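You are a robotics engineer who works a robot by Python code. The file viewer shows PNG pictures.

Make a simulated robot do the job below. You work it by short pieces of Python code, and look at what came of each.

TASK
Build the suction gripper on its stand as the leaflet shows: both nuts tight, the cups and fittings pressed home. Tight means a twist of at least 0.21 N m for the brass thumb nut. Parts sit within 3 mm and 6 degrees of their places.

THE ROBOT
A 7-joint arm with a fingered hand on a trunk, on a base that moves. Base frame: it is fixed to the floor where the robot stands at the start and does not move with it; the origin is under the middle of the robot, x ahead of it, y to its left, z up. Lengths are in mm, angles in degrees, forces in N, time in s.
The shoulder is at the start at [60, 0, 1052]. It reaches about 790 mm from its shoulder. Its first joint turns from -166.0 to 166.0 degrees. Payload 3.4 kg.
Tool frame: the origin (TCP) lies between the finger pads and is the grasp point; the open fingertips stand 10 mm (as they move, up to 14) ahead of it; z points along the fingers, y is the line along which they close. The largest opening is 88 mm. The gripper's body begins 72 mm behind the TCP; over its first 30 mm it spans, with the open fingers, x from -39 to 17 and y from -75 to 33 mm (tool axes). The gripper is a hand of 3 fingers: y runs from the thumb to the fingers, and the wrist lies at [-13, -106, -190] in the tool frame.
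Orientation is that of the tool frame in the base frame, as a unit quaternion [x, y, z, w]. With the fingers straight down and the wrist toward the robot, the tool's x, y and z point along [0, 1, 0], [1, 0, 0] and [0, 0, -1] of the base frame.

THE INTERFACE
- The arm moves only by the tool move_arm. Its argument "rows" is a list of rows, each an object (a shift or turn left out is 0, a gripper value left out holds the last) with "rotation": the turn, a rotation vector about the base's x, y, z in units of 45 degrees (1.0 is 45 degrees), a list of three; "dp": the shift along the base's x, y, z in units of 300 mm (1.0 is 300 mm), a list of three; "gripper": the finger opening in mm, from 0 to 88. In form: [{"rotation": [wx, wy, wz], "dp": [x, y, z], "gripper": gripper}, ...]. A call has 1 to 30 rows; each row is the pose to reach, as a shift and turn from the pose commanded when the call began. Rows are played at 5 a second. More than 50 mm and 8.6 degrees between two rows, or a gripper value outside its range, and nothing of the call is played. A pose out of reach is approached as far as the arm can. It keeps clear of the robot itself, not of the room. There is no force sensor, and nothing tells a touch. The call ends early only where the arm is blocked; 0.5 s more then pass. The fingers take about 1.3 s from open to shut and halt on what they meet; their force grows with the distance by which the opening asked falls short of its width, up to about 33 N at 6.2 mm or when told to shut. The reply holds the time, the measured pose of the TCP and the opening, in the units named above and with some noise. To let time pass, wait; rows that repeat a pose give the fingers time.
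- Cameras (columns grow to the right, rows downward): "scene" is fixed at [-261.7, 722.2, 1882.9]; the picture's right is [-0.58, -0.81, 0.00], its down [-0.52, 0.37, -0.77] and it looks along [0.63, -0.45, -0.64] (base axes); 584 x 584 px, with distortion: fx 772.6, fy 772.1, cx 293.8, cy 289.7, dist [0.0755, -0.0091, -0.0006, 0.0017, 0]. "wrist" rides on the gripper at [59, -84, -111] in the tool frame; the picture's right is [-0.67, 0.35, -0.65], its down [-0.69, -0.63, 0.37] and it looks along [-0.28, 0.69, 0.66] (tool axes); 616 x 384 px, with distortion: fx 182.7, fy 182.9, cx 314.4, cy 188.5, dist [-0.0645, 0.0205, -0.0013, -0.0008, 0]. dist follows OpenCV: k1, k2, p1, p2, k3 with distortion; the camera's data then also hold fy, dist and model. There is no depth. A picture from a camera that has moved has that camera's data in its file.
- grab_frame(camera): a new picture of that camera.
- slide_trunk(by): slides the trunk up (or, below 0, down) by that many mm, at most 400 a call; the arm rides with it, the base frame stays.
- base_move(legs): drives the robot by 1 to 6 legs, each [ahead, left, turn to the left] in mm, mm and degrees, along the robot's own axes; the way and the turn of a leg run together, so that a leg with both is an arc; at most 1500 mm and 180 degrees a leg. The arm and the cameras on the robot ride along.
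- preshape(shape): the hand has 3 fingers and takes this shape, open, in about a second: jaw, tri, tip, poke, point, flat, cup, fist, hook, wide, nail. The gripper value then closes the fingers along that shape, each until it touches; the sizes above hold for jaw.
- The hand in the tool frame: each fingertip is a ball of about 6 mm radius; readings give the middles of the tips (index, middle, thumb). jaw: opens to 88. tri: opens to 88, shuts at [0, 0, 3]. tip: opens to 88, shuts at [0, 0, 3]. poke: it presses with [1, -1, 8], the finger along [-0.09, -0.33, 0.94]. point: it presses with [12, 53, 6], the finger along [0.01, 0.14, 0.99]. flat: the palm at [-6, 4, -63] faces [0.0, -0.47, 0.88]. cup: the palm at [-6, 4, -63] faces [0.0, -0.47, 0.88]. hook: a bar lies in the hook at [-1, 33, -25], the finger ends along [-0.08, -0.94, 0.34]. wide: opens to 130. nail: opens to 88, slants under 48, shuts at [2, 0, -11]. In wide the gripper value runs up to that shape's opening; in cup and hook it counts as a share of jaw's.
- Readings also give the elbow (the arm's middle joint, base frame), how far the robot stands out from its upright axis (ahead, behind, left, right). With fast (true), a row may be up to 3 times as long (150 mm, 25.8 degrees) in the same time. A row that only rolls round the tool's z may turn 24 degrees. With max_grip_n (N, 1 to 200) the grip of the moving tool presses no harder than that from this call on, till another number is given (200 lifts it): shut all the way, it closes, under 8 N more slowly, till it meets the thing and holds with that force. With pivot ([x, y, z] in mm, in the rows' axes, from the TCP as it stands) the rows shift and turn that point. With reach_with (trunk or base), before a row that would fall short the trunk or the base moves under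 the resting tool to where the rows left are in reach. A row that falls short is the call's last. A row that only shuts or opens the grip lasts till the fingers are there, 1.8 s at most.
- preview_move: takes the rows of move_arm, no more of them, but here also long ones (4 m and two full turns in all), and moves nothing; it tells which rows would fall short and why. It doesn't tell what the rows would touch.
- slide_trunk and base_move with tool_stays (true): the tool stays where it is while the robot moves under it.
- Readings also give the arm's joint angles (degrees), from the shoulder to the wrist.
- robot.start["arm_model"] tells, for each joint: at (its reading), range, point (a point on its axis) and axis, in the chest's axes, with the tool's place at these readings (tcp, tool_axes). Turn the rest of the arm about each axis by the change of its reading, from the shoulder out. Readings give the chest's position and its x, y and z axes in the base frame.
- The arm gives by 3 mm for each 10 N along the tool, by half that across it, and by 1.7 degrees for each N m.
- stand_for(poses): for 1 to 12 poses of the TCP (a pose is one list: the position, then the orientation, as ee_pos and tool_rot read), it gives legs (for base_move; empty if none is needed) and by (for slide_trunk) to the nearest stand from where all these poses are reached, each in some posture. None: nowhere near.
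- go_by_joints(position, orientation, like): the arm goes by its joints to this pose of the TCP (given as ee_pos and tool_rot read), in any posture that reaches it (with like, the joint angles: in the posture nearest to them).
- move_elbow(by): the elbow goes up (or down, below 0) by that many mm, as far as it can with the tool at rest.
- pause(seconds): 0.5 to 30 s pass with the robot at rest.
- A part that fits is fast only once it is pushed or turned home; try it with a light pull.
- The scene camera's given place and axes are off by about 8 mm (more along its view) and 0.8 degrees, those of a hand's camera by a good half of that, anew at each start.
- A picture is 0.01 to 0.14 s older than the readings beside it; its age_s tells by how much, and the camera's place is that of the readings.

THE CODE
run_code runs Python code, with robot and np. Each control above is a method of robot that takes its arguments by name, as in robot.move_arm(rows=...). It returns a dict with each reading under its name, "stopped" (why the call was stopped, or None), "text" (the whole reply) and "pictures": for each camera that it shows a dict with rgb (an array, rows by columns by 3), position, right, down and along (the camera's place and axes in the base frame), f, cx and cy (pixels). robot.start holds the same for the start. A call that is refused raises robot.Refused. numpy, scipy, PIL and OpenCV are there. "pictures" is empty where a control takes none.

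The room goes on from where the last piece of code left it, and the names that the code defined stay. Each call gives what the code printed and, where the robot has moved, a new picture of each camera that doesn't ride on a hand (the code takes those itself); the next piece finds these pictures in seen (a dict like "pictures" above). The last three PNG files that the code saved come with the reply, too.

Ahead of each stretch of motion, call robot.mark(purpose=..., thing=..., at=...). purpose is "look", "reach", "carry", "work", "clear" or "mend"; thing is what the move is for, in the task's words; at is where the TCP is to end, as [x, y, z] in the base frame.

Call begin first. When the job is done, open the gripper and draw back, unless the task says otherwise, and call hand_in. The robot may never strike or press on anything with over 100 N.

Request:
begin()

```text
The code runs in /workdir/runs/start0.
t: 0.0
ee_pos: [152.2, 374.6, 1187.3]
tool_rot: [0.707, 0.707, 0.0, 0.001]
width: 87.3
shape: jaw
fingertips: [[5.3, 49.1, 1.4], [-8.4, 50.0, 2.9], [-0.2, -49.3, 0.8]]
joint angles: [-91.1, 4.8, 1.0, 78.6, -37.3, 96.4, 87.7]
elbow: [55.6, 54.9, 1310.1]
trunk travel left (down, up): [-525.0, 65.0]
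robot x, y, heading: [3.0, 1.7, -0.0]
stands out: [245.0, 245.0, 452.0, 236.0]
chest position: [-1.0, 1.5, 1051.5]
chest axes: [[1.0, 0.0, 0.0009], [0.0, 1.0, -0.0011], [-0.0009, 0.0011, 1.0]]
at 0 s; pictures: scene
```

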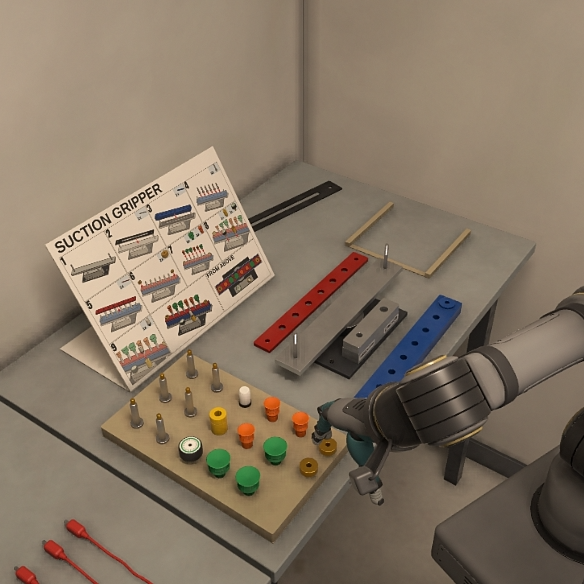

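```python
import numpy as np, cv2, json
from PIL import Image
s=robot.start
print({k:v for k,v in s.items() if k not in('pictures','text')})
print(s['pictures'].keys())
for k,p in s['pictures'].items():
    print(k,{a:b for a,b in p.items() if a!='rgb'})
w=robot.grab_frame(camera='wrist')
print(w['text'])
print({a:b for a,b in w['pictures']['wrist'].items() if a!='rgb'})
def save(img,name,box=None,sc=1):
    im=Image.fromarray(np.asarray(img).astype(np.uint8))
    if box: im=im.crop(box)
    im=im.resize((int(im.width*sc),int(im.height*sc)),Image.LANCZOS)
    im.save(name)
sc0=s['pictures']['scene']
save(sc0['rgb'],'leaf.png',(35,135,285,400),5)
save(sc0['rgb'],'sc.png',None,2.5)
save(w['pictures']['wrist']['rgb'],'w.png',None,2)
```

```text
{'stopped': None, 't': 0.0, 'ee_pos': [152.2, 374.6, 1187.3], 'tool_rot': [0.707, 0.707, 0.0, 0.001], 'width': 87.3, 'shape': 'jaw', 'fingertips': [[5.3, 49.1, 1.4], [-8.4, 50.0, 2.9], [-0.2, -49.3, 0.8]], 'joint angles': [-91.1, 4.8, 1.0, 78.6, -37.3, 96.4, 87.7], 'elbow': [55.6, 54.9, 1310.1], 'trunk travel left (down, up)': [-525.0, 65.0], 'robot x, y, heading': [3.0, 1.7, -0.0], 'stands out': [245.0, 245.0, 452.0, 236.0], 'chest position': [-1.0, 1.5, 1051.5], 'chest axes': [[1.0, 0.0, 0.0009], [0.0, 1.0, -0.0011], [-0.0009, 0.0011, 1.0]], 'arm_model': {'at': [-91.09, 4.84, 1.01, 78.65, -37.33, 96.45, 87.72], 'range': [[-164.0, 164.0], [-84.0, 118.0], [-147.0, 147.0], [2.0, 147.0], [-164.0, 164.0], [-115.0, 115.0], [-172.0, 172.0]], 'point': [[60.8, -1.0, -153.2], [60.9, -1.1, 0.3], [60.9, 5.4, 78.1], [59.5, 54.7, 256.9], [56.1, 149.4, 302.3], [48.5, 359.1, 326.5], [90.6, 359.2, 270.6]], 'axis': [[-0.0009, 0.0011, -1.0], [-0.9998, -0.019, 0.0009], [-0.0007, 0.0833, 0.9965], [-0.9993, -0.0366, 0.0023], [-0.0361, 0.9928, 0.1145],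 [-0.7985, 0.0403, -0.6006], [0.6011, 0.0009, -0.7992]], 'slides': [False, False, False, False, False, False, False], 'tcp': [154.3, 372.0, 136.6], 'tool_axes': [[-0.0001, 1.0, 0.001], [1.0, 0.0001, -0.0009], [-0.0009, 0.001, -1.0]]}}
dict_keys(['scene', 'wrist'])
scene {'position': array([-261.7,  722.2, 1882.9]), 'right': array([-0.5822, -0.8131,  0.    ]), 'down': array([-0.5184,  0.3712, -0.7703]), 'along': array([ 0.6263, -0.4485, -0.6376]), 'f': 772.6, 'cx': 293.8, 'cy': 289.7, 'fy': 772.1, 'dist': array([ 0.0755, -0.0091, -0.0006,  0.0017,  0.    ]), 'model': 'radial', 'age_s': 0.068}
wrist {'position': array([  67. ,  433.2, 1299.8]), 'right': array([ 0.3478, -0.6693,  0.6565]), 'down': array([-0.6298, -0.6855, -0.3653]), 'along': array([ 0.6946, -0.2864, -0.6599]), 'f': 182.7, 'cx': 314.4, 'cy': 188.5, 'fy': 182.9, 'dist': array([-0.0645,  0.0205, -0.0013, -0.0008,  0.    ]), 'model': 'radial', 'age_s': 0.082}
taken
{'position': array([  67. ,  433.2, 1299.8]), 'right': array([ 0.3478, -0.6693,  0.6565]), 'down': array([-0.6298, -0.6855, -0.3653]), 'along': array([ 0.6946, -0.2864, -0.6599]), 'f': 182.7, 'cx': 314.4, 'cy': 188.5, 'fy': 182.9, 'dist': array([-0.0645,  0.0205, -0.0013, -0.0008,  0.    ]), 'model': 'radial', 'age_s': 0.082}
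at 0 s; pictures: leaf.png, sc.png, w.png
```

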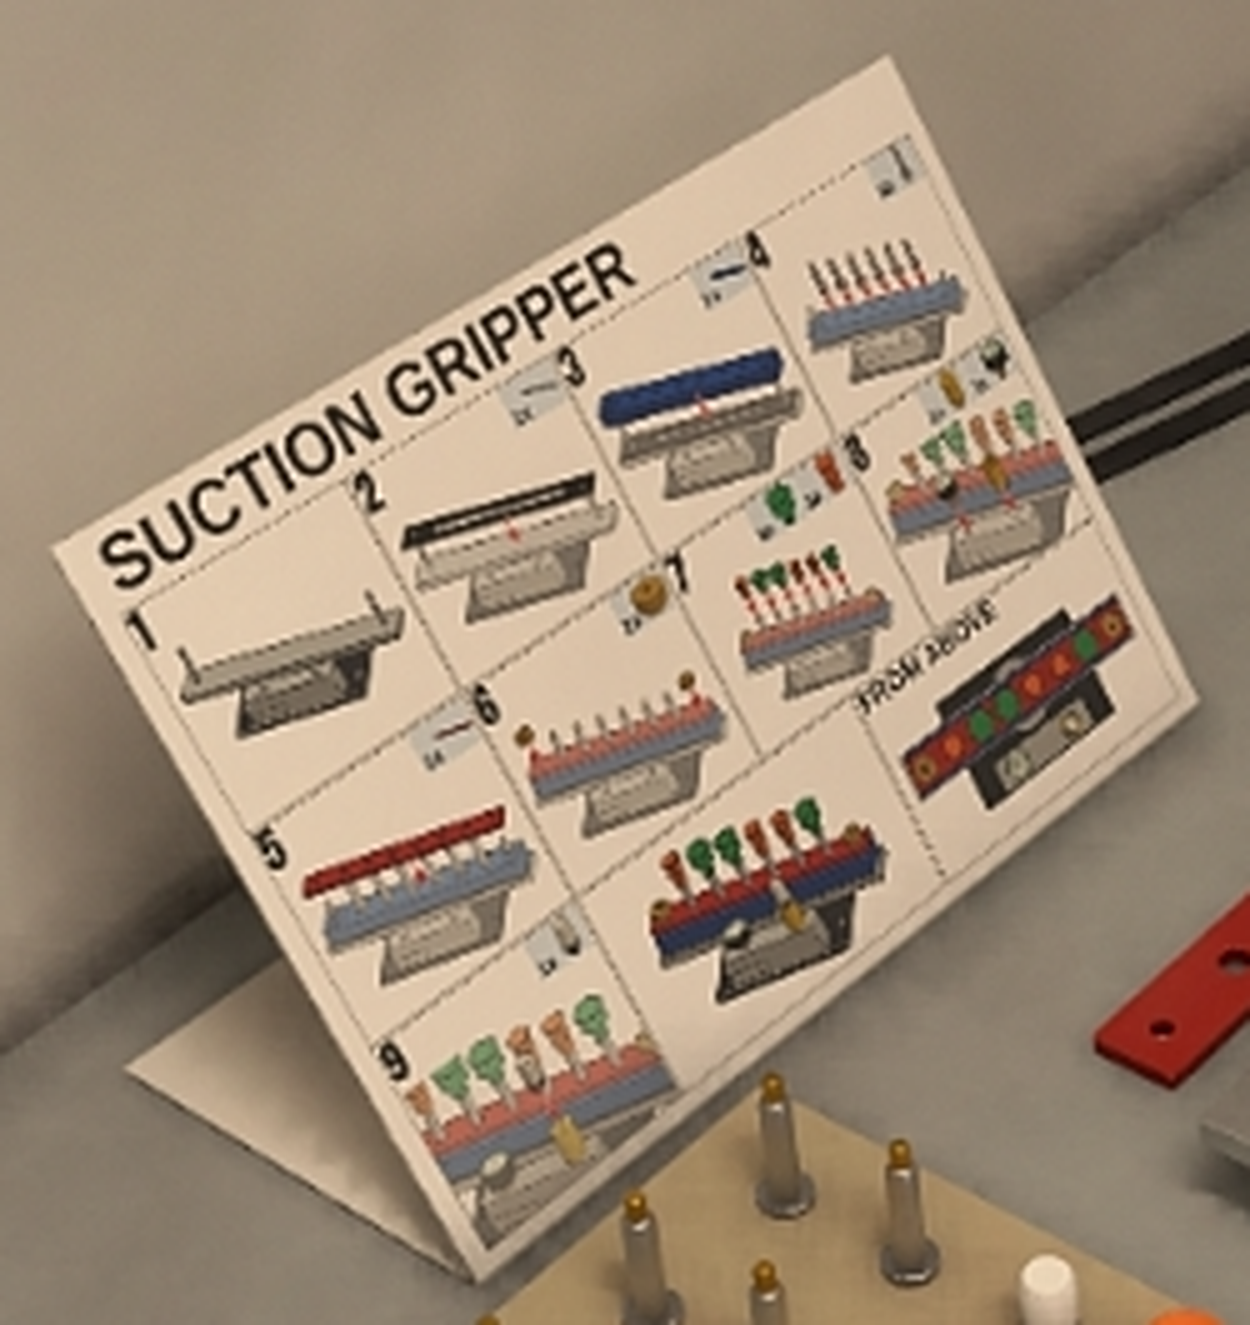

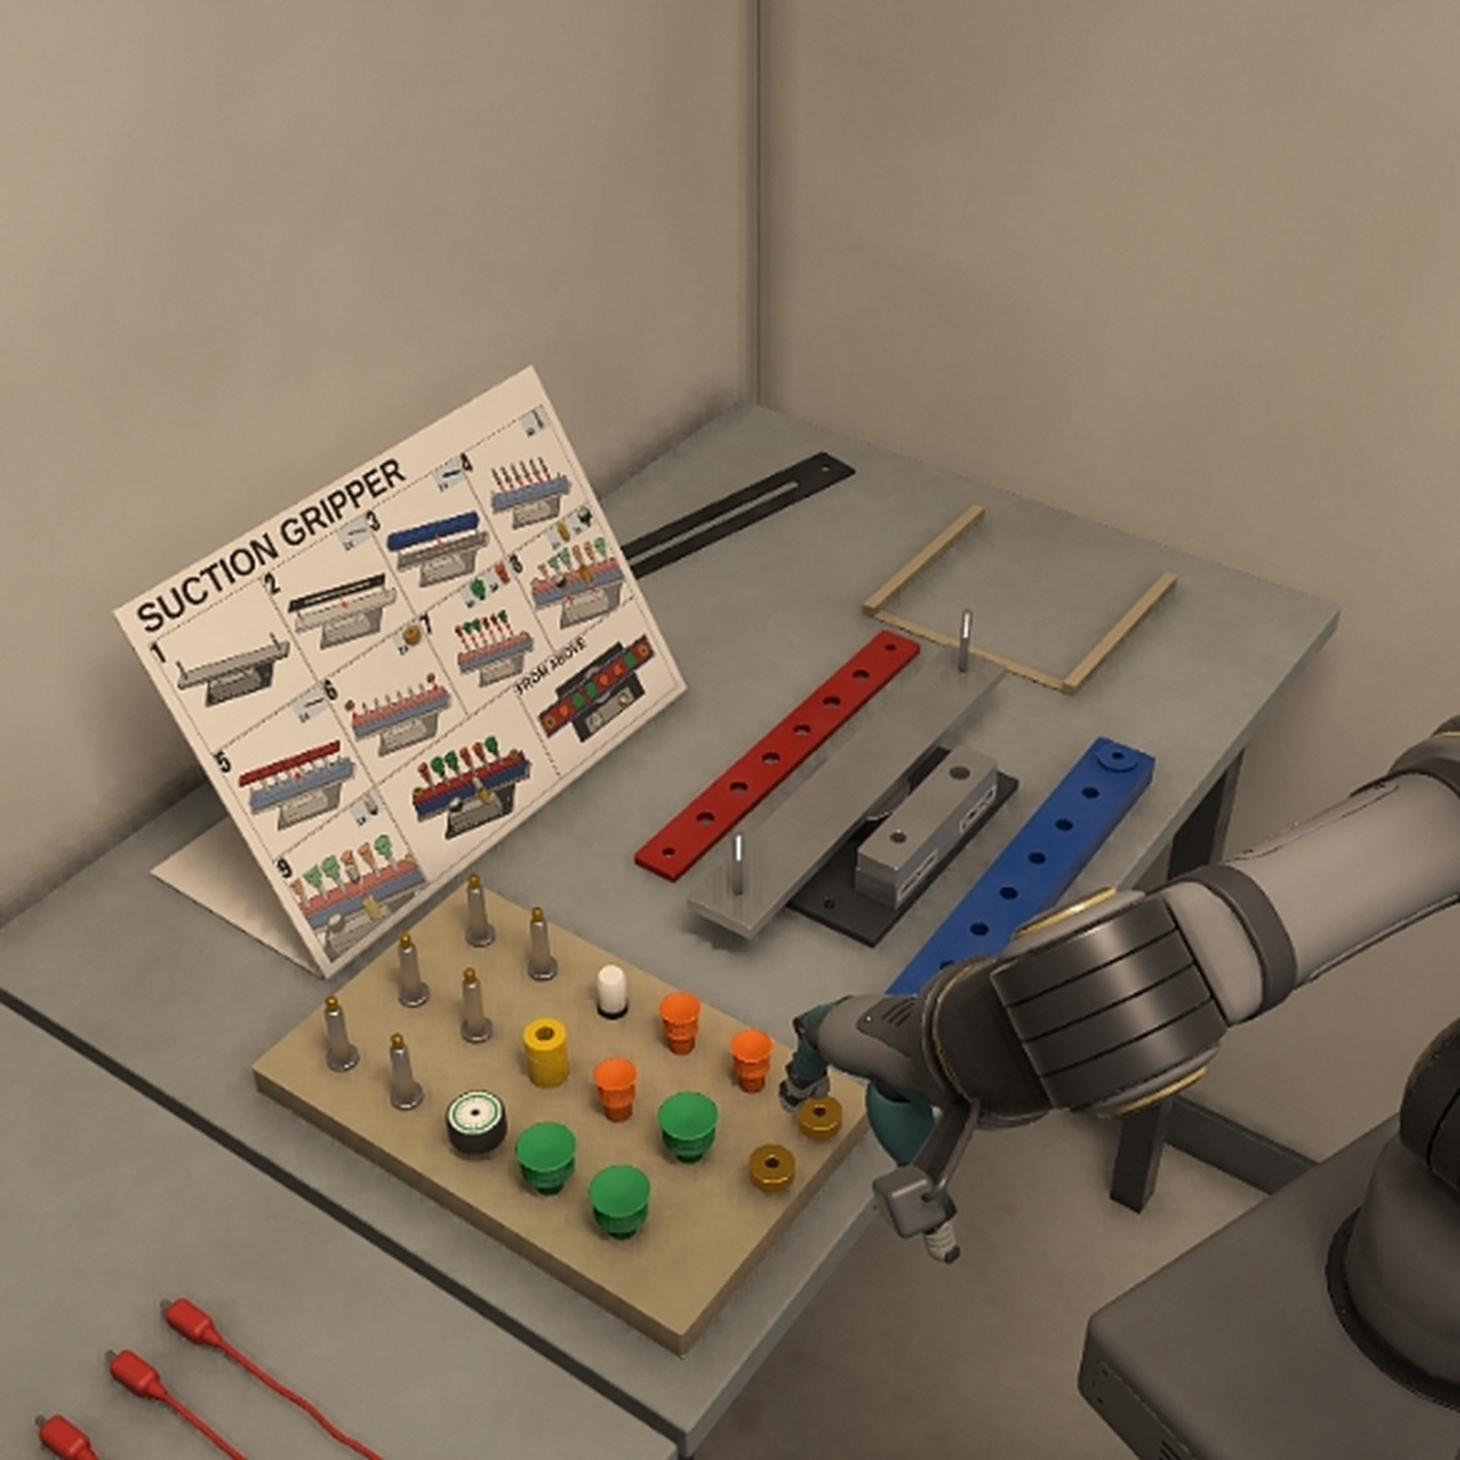

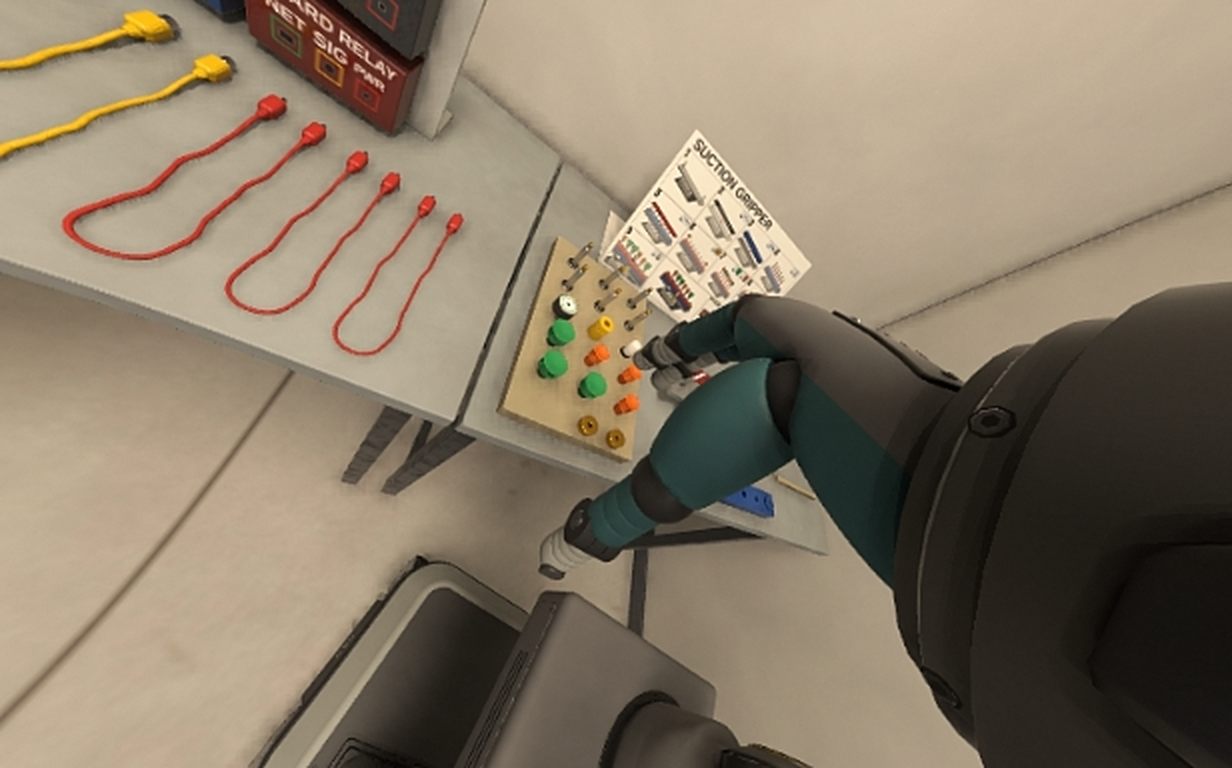

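```python
def avg(cam,n=8):
    fr=[robot.grab_frame(camera=cam)['pictures'][cam] for _ in range(n)]
    p=dict(fr[-1]); p['rgb']=np.mean([f['rgb'].astype(np.float32) for f in fr],0)
    for k in('position','right','down','along'): p[k]=np.mean([f[k] for f in fr],0)
    return p
S0=avg('scene',16); W0=avg('wrist',8)
src=np.float32([[45.5,243.5],[212.5,146.5],[274.5,275.5],[130.5,391]])
dst=np.float32([[0,0],[1600,0],[1600,1200],[0,1200]])
H=cv2.getPerspectiveTransform(src,dst)
o=cv2.warpPerspective(S0['rgb'],H,(1600,1200),flags=cv2.INTER_LANCZOS4)
save(np.clip(o,0,255),'leaf.png')
save(np.clip(S0['rgb'],0,255),'a.png',(240,220,470,400),6)
save(np.clip(S0['rgb'],0,255),'b.png',(95,335,355,545),6)
```

```text
at 0 s; pictures: leaf.png, a.png, b.png
```

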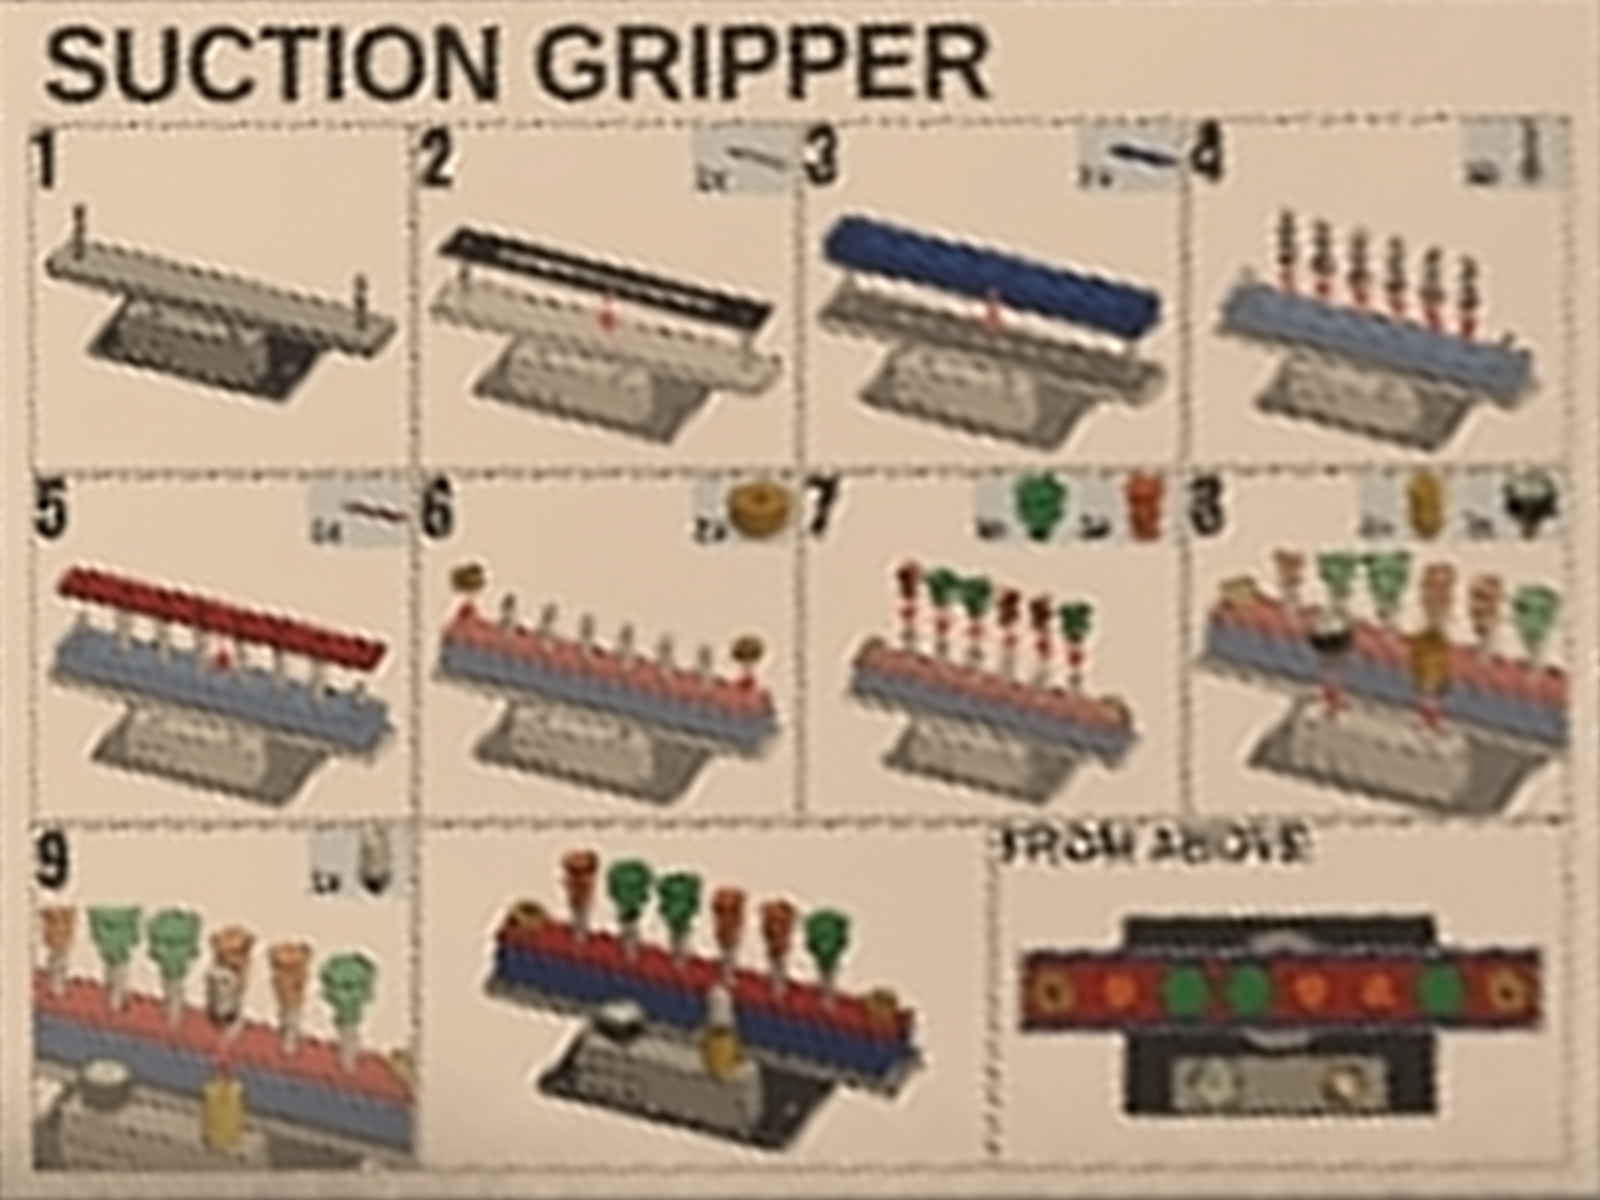

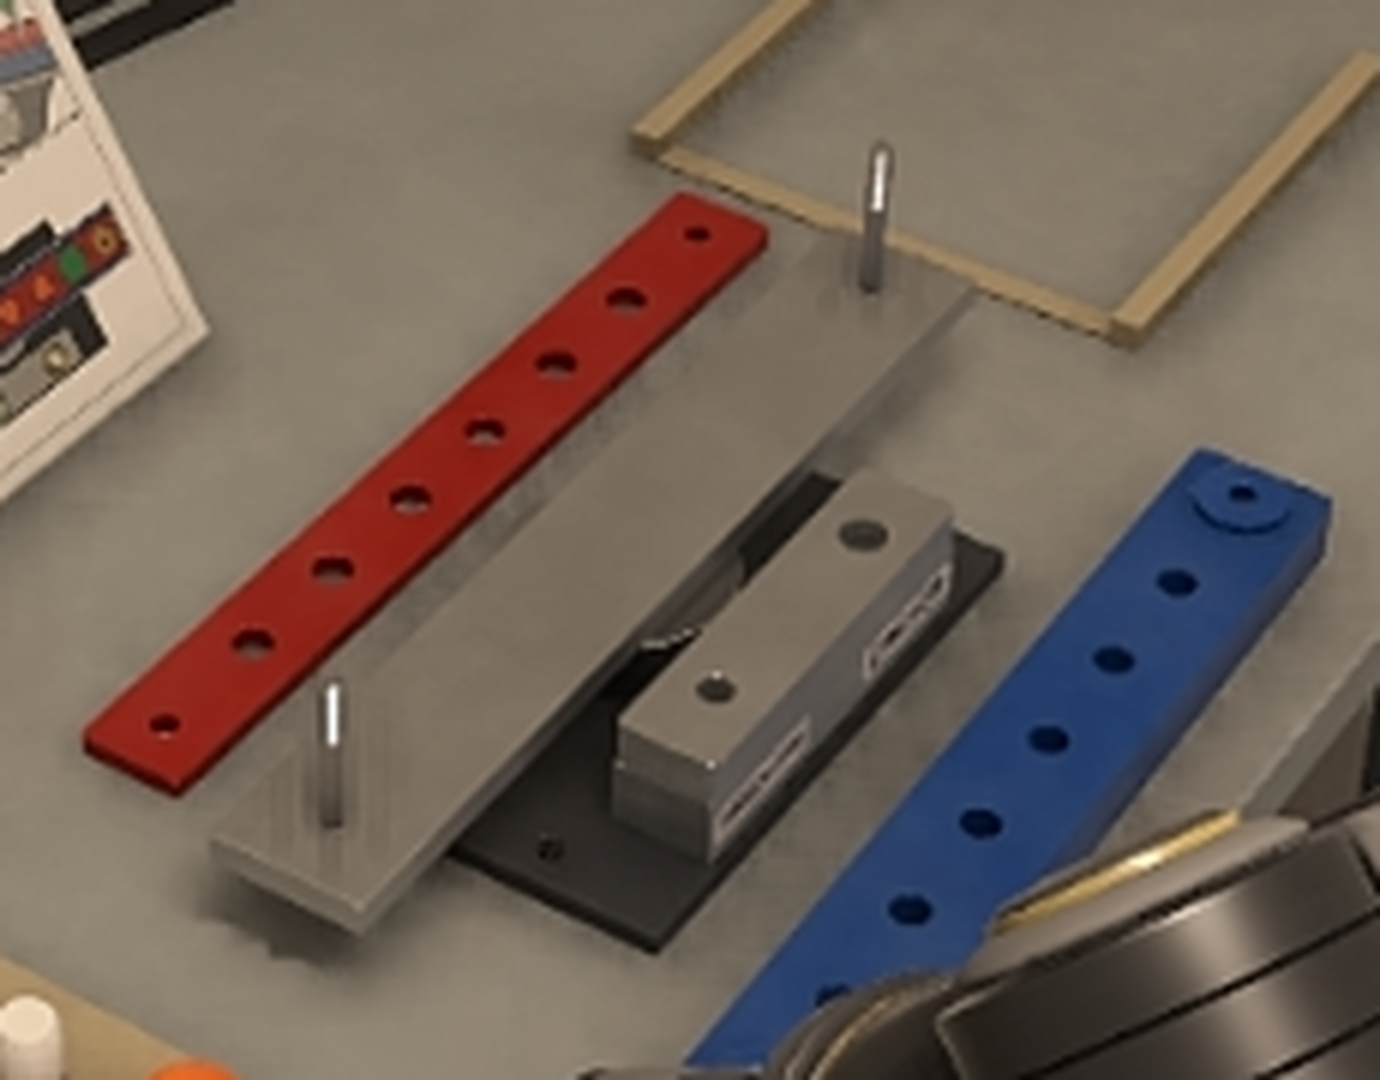

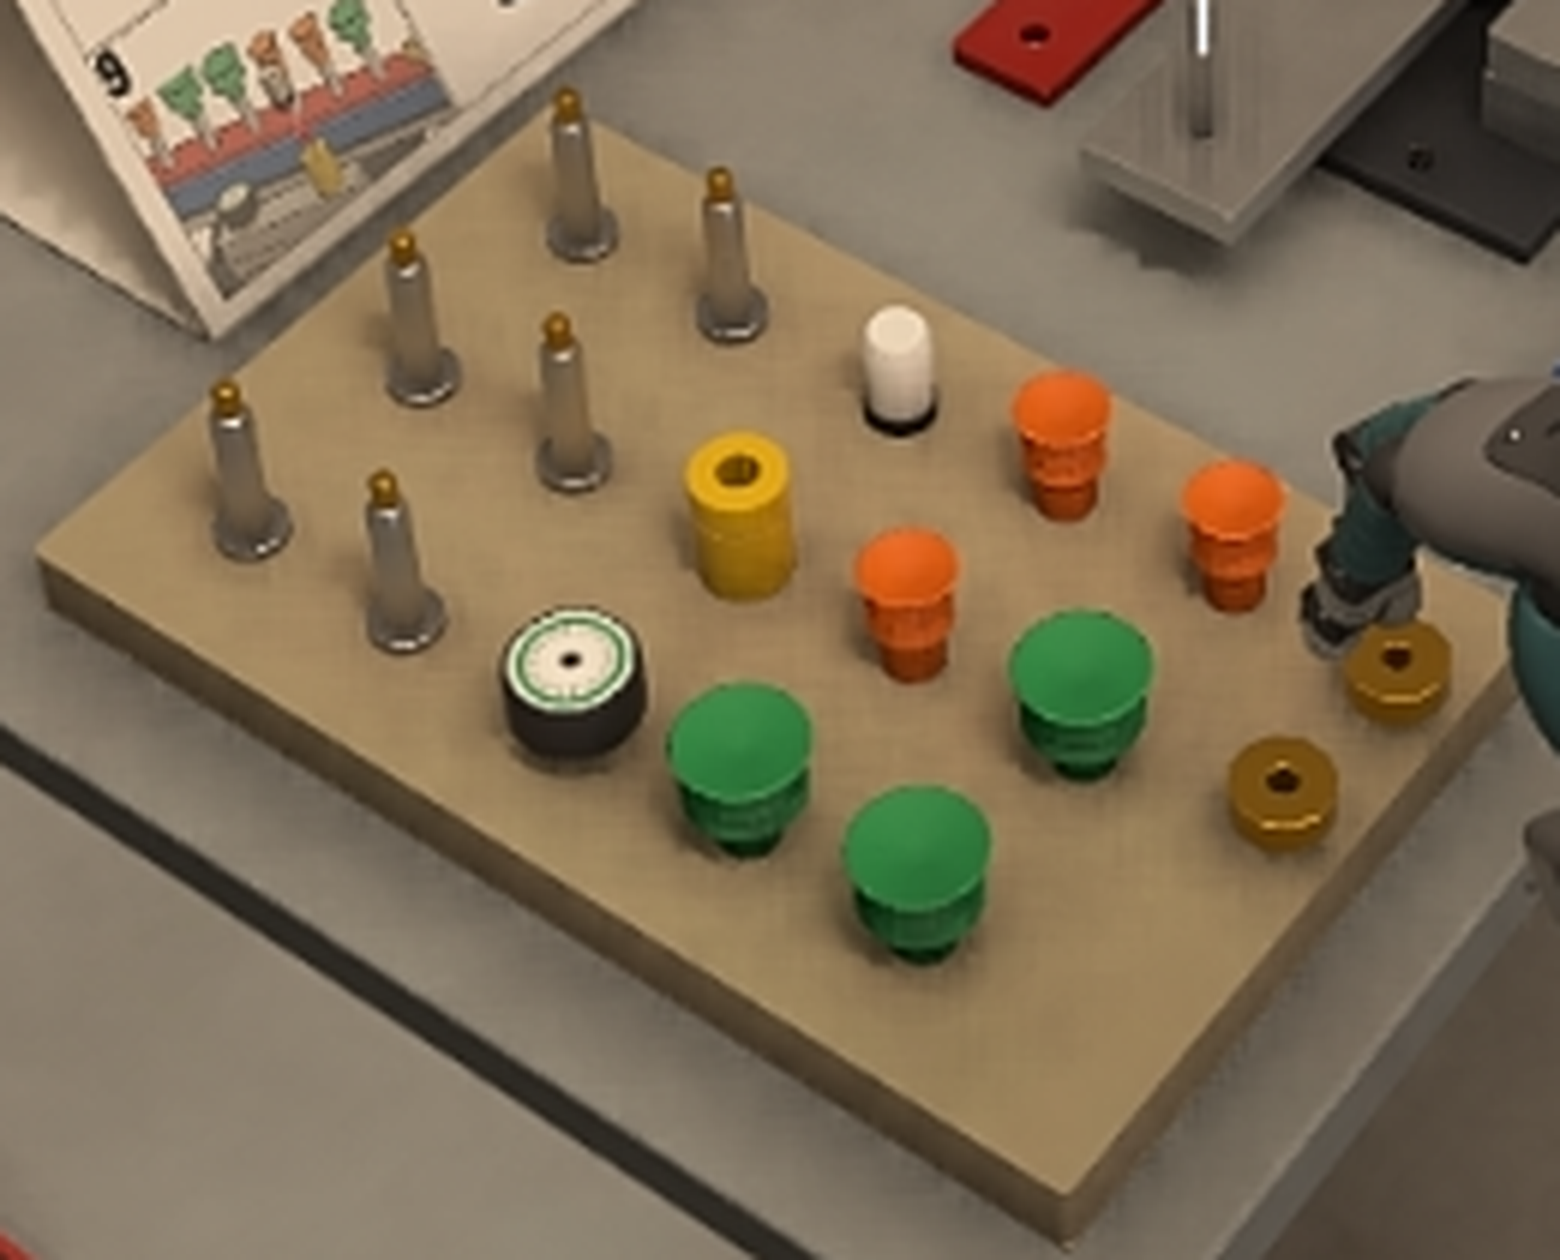

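```python
from scipy.spatial.transform import Rotation as Rot
from scipy.optimize import least_squares
def K(p): return np.array([[p['f'],0,p['cx']],[0,p['fy'],p['cy']],[0,0,1.]])
def Rc(p):
    M=np.array([p['right'],p['down'],p['along']],float).T
    u,_,vt=np.linalg.svd(M); return u@vt
def ray(p,uv):
    n=cv2.undistortPointsIter(np.array([[uv]],np.float64),K(p),np.array(p['dist'],float),None,None,(3,100,1e-10))[0,0]
    d=Rc(p)@np.array([n[0],n[1],1.]); return d/np.linalg.norm(d)
def proj(p,X):
    X=np.atleast_2d(np.array(X,float)); c=(X-p['position'])@Rc(p)
    x=c[:,0]/c[:,2]; y=c[:,1]/c[:,2]; k1,k2,p1,p2,k3=p['dist']; r2=x*x+y*y
    f=1+k1*r2+k2*r2*r2+k3*r2**3
    xd=x*f+2*p1*x*y+p2*(r2+2*x*x); yd=y*f+p1*(r2+2*y*y)+2*p2*x*y
    return np.stack([p['f']*xd+p['cx'],p['fy']*yd+p['cy']],1)
def onz(p,uv,z):
    d=ray(p,uv); return p['position']+d*(z-p['position'][2])/d[2]
def tri(obs):
    A=np.zeros((3,3));b=np.zeros(3)
    for p,uv in obs:
        d=ray(p,uv);M=np.eye(3)-np.outer(d,d);A+=M;b+=M@p['position']
    X=np.linalg.solve(A,b)
    return X,[np.round(proj(p,X)[0]-uv,1).tolist() for p,uv in obs]
np.set_printoptions(precision=1,suppress=True,linewidth=160)
def zoom(p,box,sc,name,pts=None,grid=True,gam=1):
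    from PIL import ImageDraw
    a=np.clip(p['rgb'] if isinstance(p,dict) else p,0,255)/255.
    im=Image.fromarray((a**gam*255).astype(np.uint8)).crop(box)
    im=im.resize((int(im.width*sc),int(im.height*sc)),Image.BICUBIC)
    d=ImageDraw.Draw(im)
    if grid:
        st=10 if sc>=5 else 20 if sc>=2.5 else 50
        for u in range((box[0]//st+1)*st,box[2],st):
            x=(u-box[0]+.5)*sc; d.line([x,0,x,8],fill=(0,255,255)); d.text((x-8,9),str(u),fill=(0,255,255))
        for v in range((box[1]//st+1)*st,box[3],st):
            y=(v-box[1]+.5)*sc; d.line([0,y,8,y],fill=(0,255,255)); d.text((10,y-5),str(v),fill=(0,255,255))
    if pts is not None:
        for u,v in pts:
            x=(u-box[0]+.5)*sc;y=(v-box[1]+.5)*sc
            d.ellipse([x-1.5,y-1.5,x+1.5,y+1.5],fill=(255,0,255))
    im.save(name)
def uz(box,sc,x,y): return (box[0]+x/sc-.5,box[1]+y/sc-.5)
zoom(W0,(240,100,420,290),7,'w.png')
zoom(S0,(235,160,545,330),5,'a.png')
```

```text
at 0 s; pictures: w.png, a.png
```

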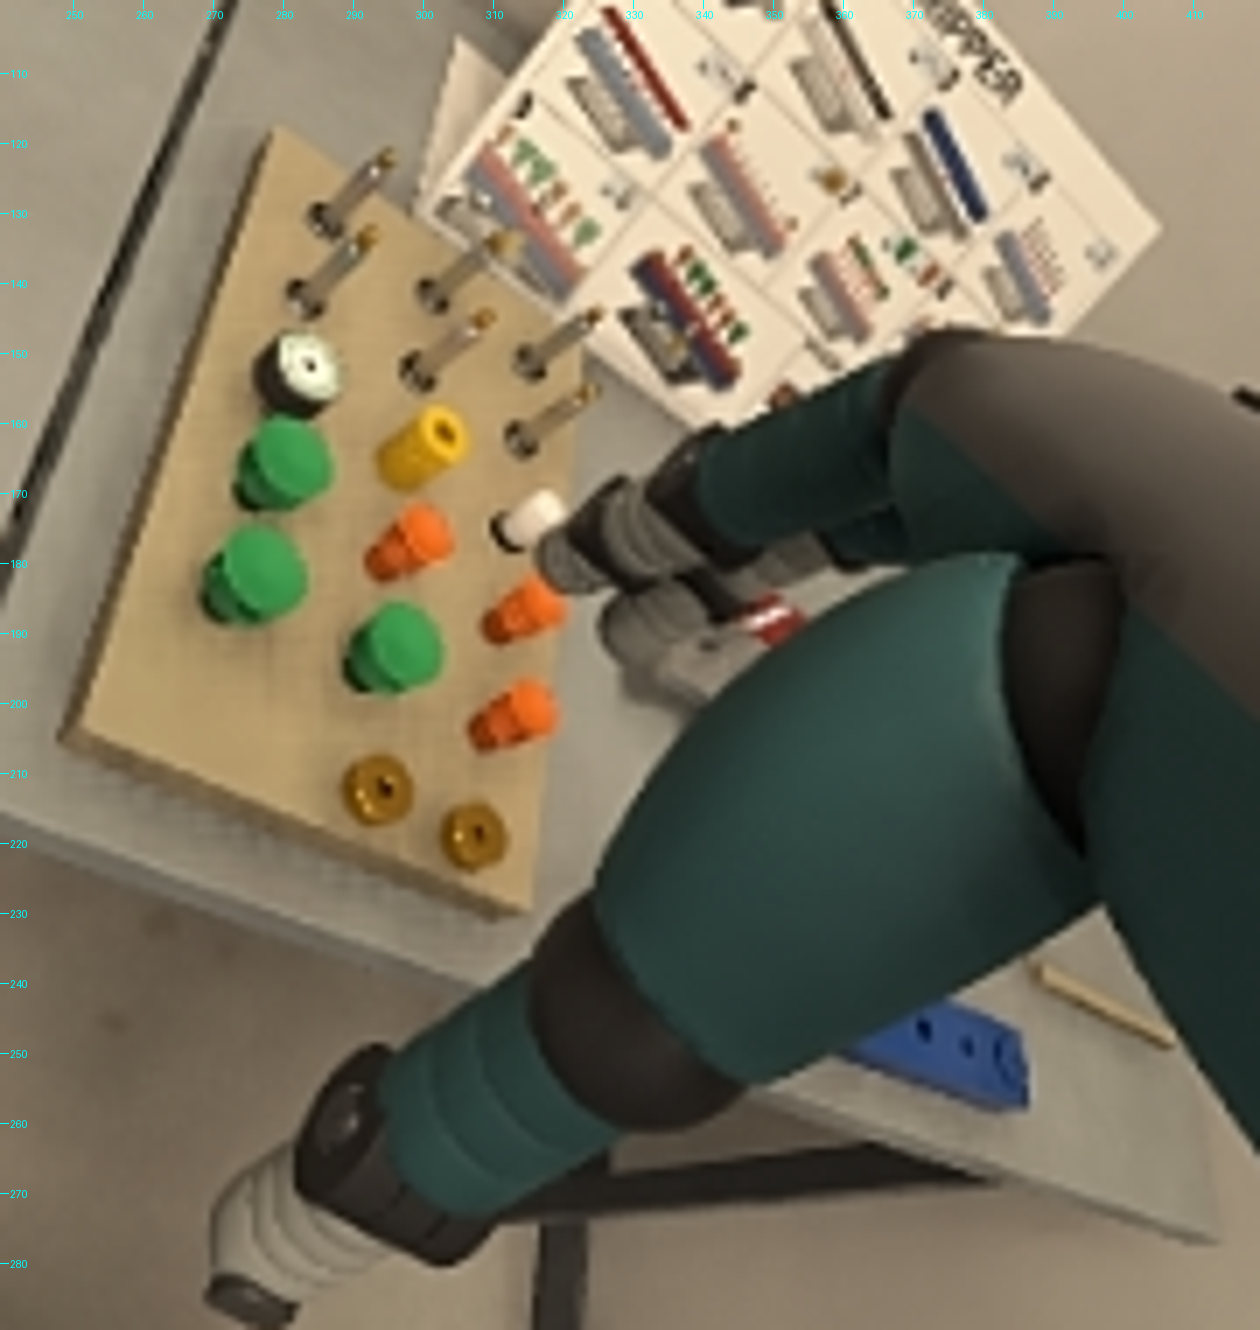

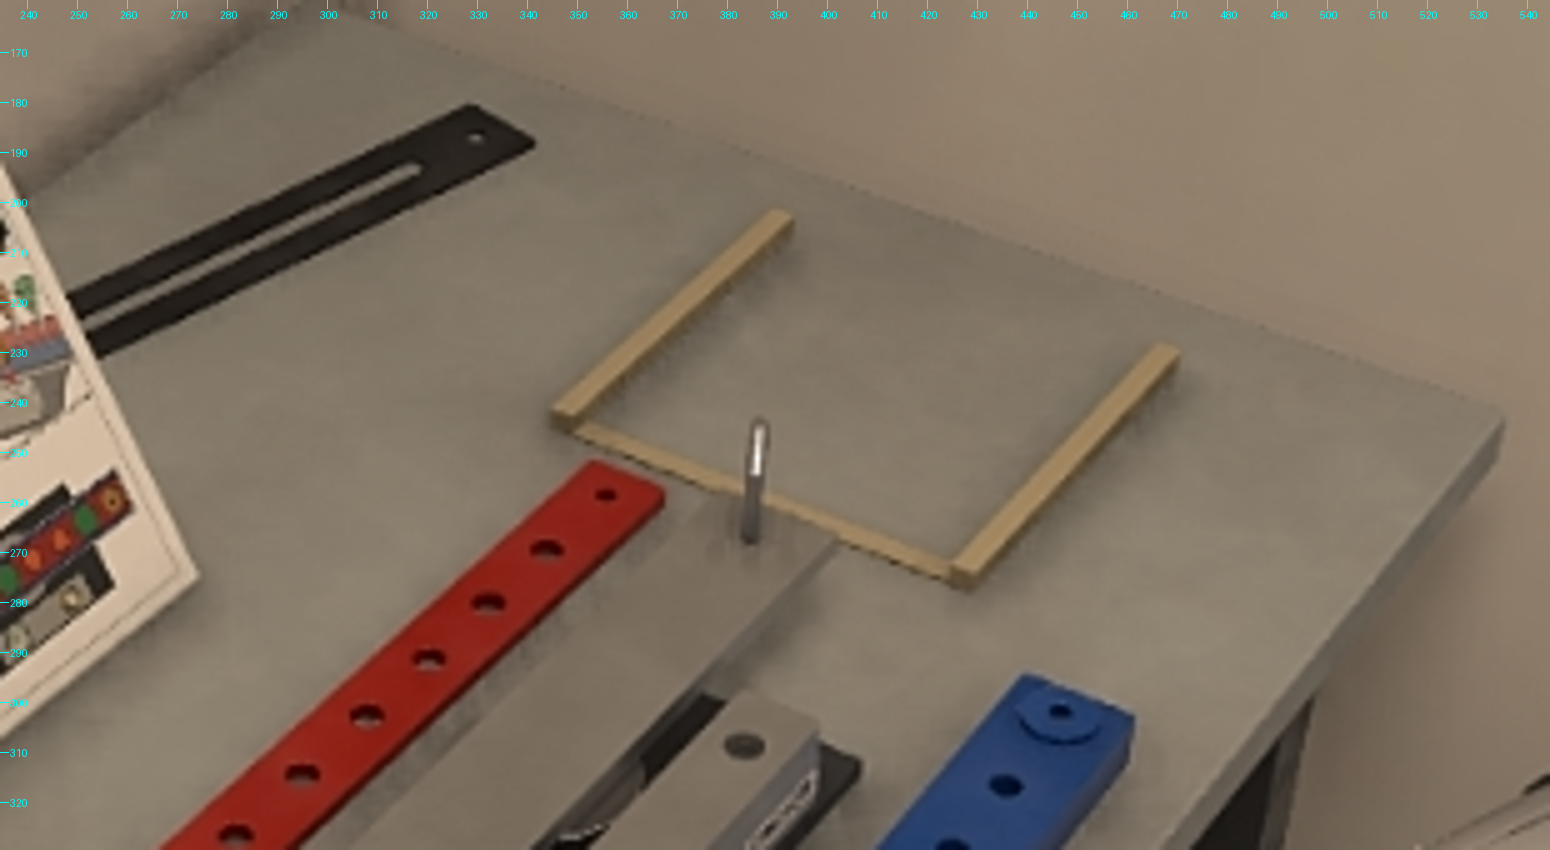

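```python
bw=(240,100,420,290); bb=(95,335,355,545); ba=(240,220,470,400); bc=(235,160,545,330)
Wp=lambda x,y: uz(bw,7,x,y); Bp=lambda x,y: uz(bb,6,x,y); Ap=lambda x,y: uz(ba,6,x,y); Cp=lambda x,y: uz(bc,5,x,y)
m={'nutA':(Bp(1283,780),Wp(385,789)),'nutB':(Bp(1397,657),Wp(479,834)),'gauge':(Bp(570,659),Wp(310,365)),'yel':(Bp(738,469),Wp(444,433)),
'trayFL':(Bp(1068,1195),Wp(80,728)),'trayBL':(Bp(38,550),Wp(281,128)),'g1':(Bp(918,846),Wp(263,573)),'g2':(Bp(740,741),Wp(290,460)),'g3':(Bp(1082,667),Wp(401,646)),
's1':(Bp(226,393),Wp(386,157)),'s2':(Bp(384,483),Wp(368,235)),'s3':(Bp(402,242),Wp(503,241)),'s4':(Bp(557,326),Wp(485,318)),'s5':(Bp(567,100),Wp(596,316)),'s6':(Bp(719,181),Wp(589,392)),
'tabR':(Cp(1503,417),Wp(1218,1238)),'wood':(Cp(1166,348),Wp(1170,1043)),'leafTR':((212.5,146.5),Wp(1162,228)),'leafBL':(Bp(215,338),Wp(415,208)),'blue6':(Ap(1177,582),Wp(967,1046)),'blue5':(Ap(1114,659),Wp(923,1027))}
for k,(a,b) in m.items():
    X,e=tri([(S0,a),(W0,b)]); print(k,X,e)
```

```text
nutA [ 233.8  345.  1075. ] [[-0.2, 0.8], [0.7, -0.0]]
nutB [ 240.2  314.9 1081.2] [[-3.5, 4.1], [4.0, 1.6]]
gauge [434.5 415.7 965.4] [[-0.1, 0.6], [0.3, -0.0]]
yel [447.7 359.6 982. ] [[-1.1, 2.5], [1.5, 0.1]]
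trayFL [253.6 393.3 954.3] [[-2.5, -5.4], [-2.9, 2.7]]
trayBL [583.7 497.4 920.3] [[-0.2, 0.7], [0.3, -0.0]]
g1 [318.7 386.  995.5] [[0.0, -0.7], [-0.4, 0.1]]
g2 [378.  399.5 979.8] [[-0.1, 0.5], [0.3, -0.1]]
g3 [ 319.   340.5 1020.2] [[-0.8, 2.3], [1.6, 0.0]]
s1 [551.9 451.2 976.7] [[-0.9, 2.3], [1.3, 0.0]]
s2 [496.6 433.5 982.2] [[-0.6, 1.9], [1.1, -0.0]]
s3 [570.6 390.3 980.5] [[-1.2, 2.1], [1.2, 0.2]]
s4 [513.7 375.  986.2] [[-1.4, 2.8], [1.7, 0.2]]
s5 [590.4 331.2 980.9] [[-2.5, 3.6], [2.1, 0.6]]
s6 [532.1 316.9 988.7] [[-2.6, 3.6], [2.2, 0.6]]
tabR [ 613.  -561.2  829.7] [[-9.4, -4.6], [-0.0, 4.5]]
wood [ 713.7 -443.7  853.6] [[-9.0, -2.5], [0.7, 3.9]]
leafTR [ 912.3   91.8 1138. ] [[-7.4, 3.7], [2.9, 2.2]]
leafBL [623.2 427.3 920.9] [[-0.8, 1.9], [1.0, 0.0]]
blue6 [ 518.9 -158.1  872. ] [[-9.4, -2.9], [0.6, 4.6]]
blue5 [ 501.7 -113.6  873.4] [[-9.7, -2.6], [0.7, 4.8]]
at 0 s; pictures: none, as the robot has not moved
```

```python
P={'gask_hole':Cp(476,137),'gask_c1':Cp(470,102),'gask_c2':Cp(536,143),'gask_e1':Cp(68,292),'gask_e2':Cp(98,357),'tabR':Cp(1503,417),'tabBack':(303,161),'red1':Ap(165,723),'red8':Ap(697,233),'stud1':Ap(331,822),'stud2':Ap(871,288),'blue6':Ap(1177,582),'blue2':Ap(910,910),'baseFL':Ap(655,951),'baseFR':Ap(1003,565),'trayFLb':Bp(1068,1247),'leafBR':(274.5,275.5),'leafBL':Bp(215,338),'leafrear':(60,348),'woodA':Cp(560,430),'woodB':Cp(965,592),'woodC':Cp(1175,362),'woodD':Cp(790,228),'tabFL':(273,571)}
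for k,uv in P.items(): print(k,*[onz(S0,uv,z)[:2] for z in(850,880,910)])
```

```text
gask_hole [1027.8 -311.2] [ 990.4 -281.2] [ 952.9 -251.2]
gask_c1 [1055.7 -328.9] [1017.5 -298.3] [ 979.2 -267.8]
gask_c2 [1006. -332.] [ 969.2 -301.4] [ 932.3 -270.8]
gask_e1 [1031.9  -71.4] [994.3 -48.4] [956.7 -25.3]
gask_e2 [979.4 -53.8] [943.3 -31.2] [907.3  -8.7]
tabR [ 571.9 -539.6] [ 547.7 -503. ] [ 523.5 -466.3]
tabBack [1168.8 -331.6] [1127.2 -301. ] [1085.7 -270.4]
red1 [658.5 127.3] [631.8 144.6] [605.  161.9]
red8 [ 761.7 -178.2] [ 732.  -152.1] [ 702.3 -125.9]
stud1 [590.2 110.2] [565.5 127.9] [540.7 145.7]
stud2 [ 699.6 -208.5] [ 671.7 -181.5] [ 643.8 -154.4]
blue6 [ 518.6 -186.5] [ 496.  -160.1] [ 473.3 -133.7]
blue2 [454.8 -13. ] [434.    8.3] [413.2  29.7]
baseFL [486.9  62.1] [465.1  81.3] [443.4 100.4]
baseFR [ 558.7 -145.2] [ 534.9 -120. ] [511.1 -94.8]
trayFLb [289.7 366.8] [273.7 377.1] [257.6 387.4]
leafBR [815.8   1.5] [784.6  22.4] [753.3  43.4]
leafBL [691.8 402.4] [664.1 411.7] [636.4 421. ]
leafrear [870.9 460.9] [838.  468.5] [805.1 476.1]
woodA [ 810.8 -191.6] [ 779.6 -165.1] [ 748.5 -138.5]
woodB [ 619.2 -258.7] [ 593.6 -230.2] [ 568.  -201.7]
woodC [ 687.5 -452.6] [ 659.9 -418.5] [ 632.4 -384.4]
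woodD [ 874.5 -383.8] [ 841.5 -351.6] [ 808.5 -319.5]
tabFL [251.3 392.2] [236.4 401.8] [221.5 411.4]
at 0 s; pictures: none, as the robot has not moved
```

```python
R0=np.array([[0,1,0],[1,0,0],[0,0,-1.]]).T
def Rz(a): return Rot.from_euler('z',a,degrees=True).as_matrix()
def Rdown(yaw): return Rz(yaw)@R0
def q(R): return Rot.from_matrix(R).as_quat().tolist()
def pose(p,yaw): return [float(x) for x in p]+q(Rdown(yaw))
for name,ps in {'gasket':[pose([962,-122,885],5)],
 'gasket+stand':[pose([962,-122,885],5),pose([618,-27,1000],19)],
 'tray+stand':[pose([618,-27,1000],19),pose([580,420,930],19),pose([310,290,920],19),pose([670,-180,960],19),pose([450,-30,890],19)]}.items():
    try:
        r=robot.stand_for(poses=ps); print(name,r if r is None else {k:v for k,v in r.items() if k!='pictures'})
    except Exception as e: print(name,e)
print([x for x in dir(robot) if not x.startswith('_')])
zoom(S0,(400,400,584,584),6,'a.png',gam=0.7)
zoom(W0,(100,230,420,384),4,'w.png',gam=0.7)
```

```text
gasket {'stopped': None, 'text': 'legs: [[450.0, -150.0, 0.0], [0.0, 0.0, 15.0]]\nby: -200.0', 'legs': [[450.0, -150.0, 0.0], [0.0, 0.0, 15.0]], 'by': -200.0}
gasket+stand {'stopped': None, 'text': 'legs: [[375.0, -150.0, 0.0]]\nby: -200.0', 'legs': [[375.0, -150.0, 0.0]], 'by': -200.0}
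tray+stand {'stopped': None, 'text': 'legs: [[150.0, 75.0, 0.0], [0.0, 0.0, -15.0]]\nby: -100.0', 'legs': [[150.0, 75.0, 0.0], [0.0, 0.0, -15.0]], 'by': -100.0}
['Refused', 'start']
at 0 s; pictures: scene, a.png, w.png
```

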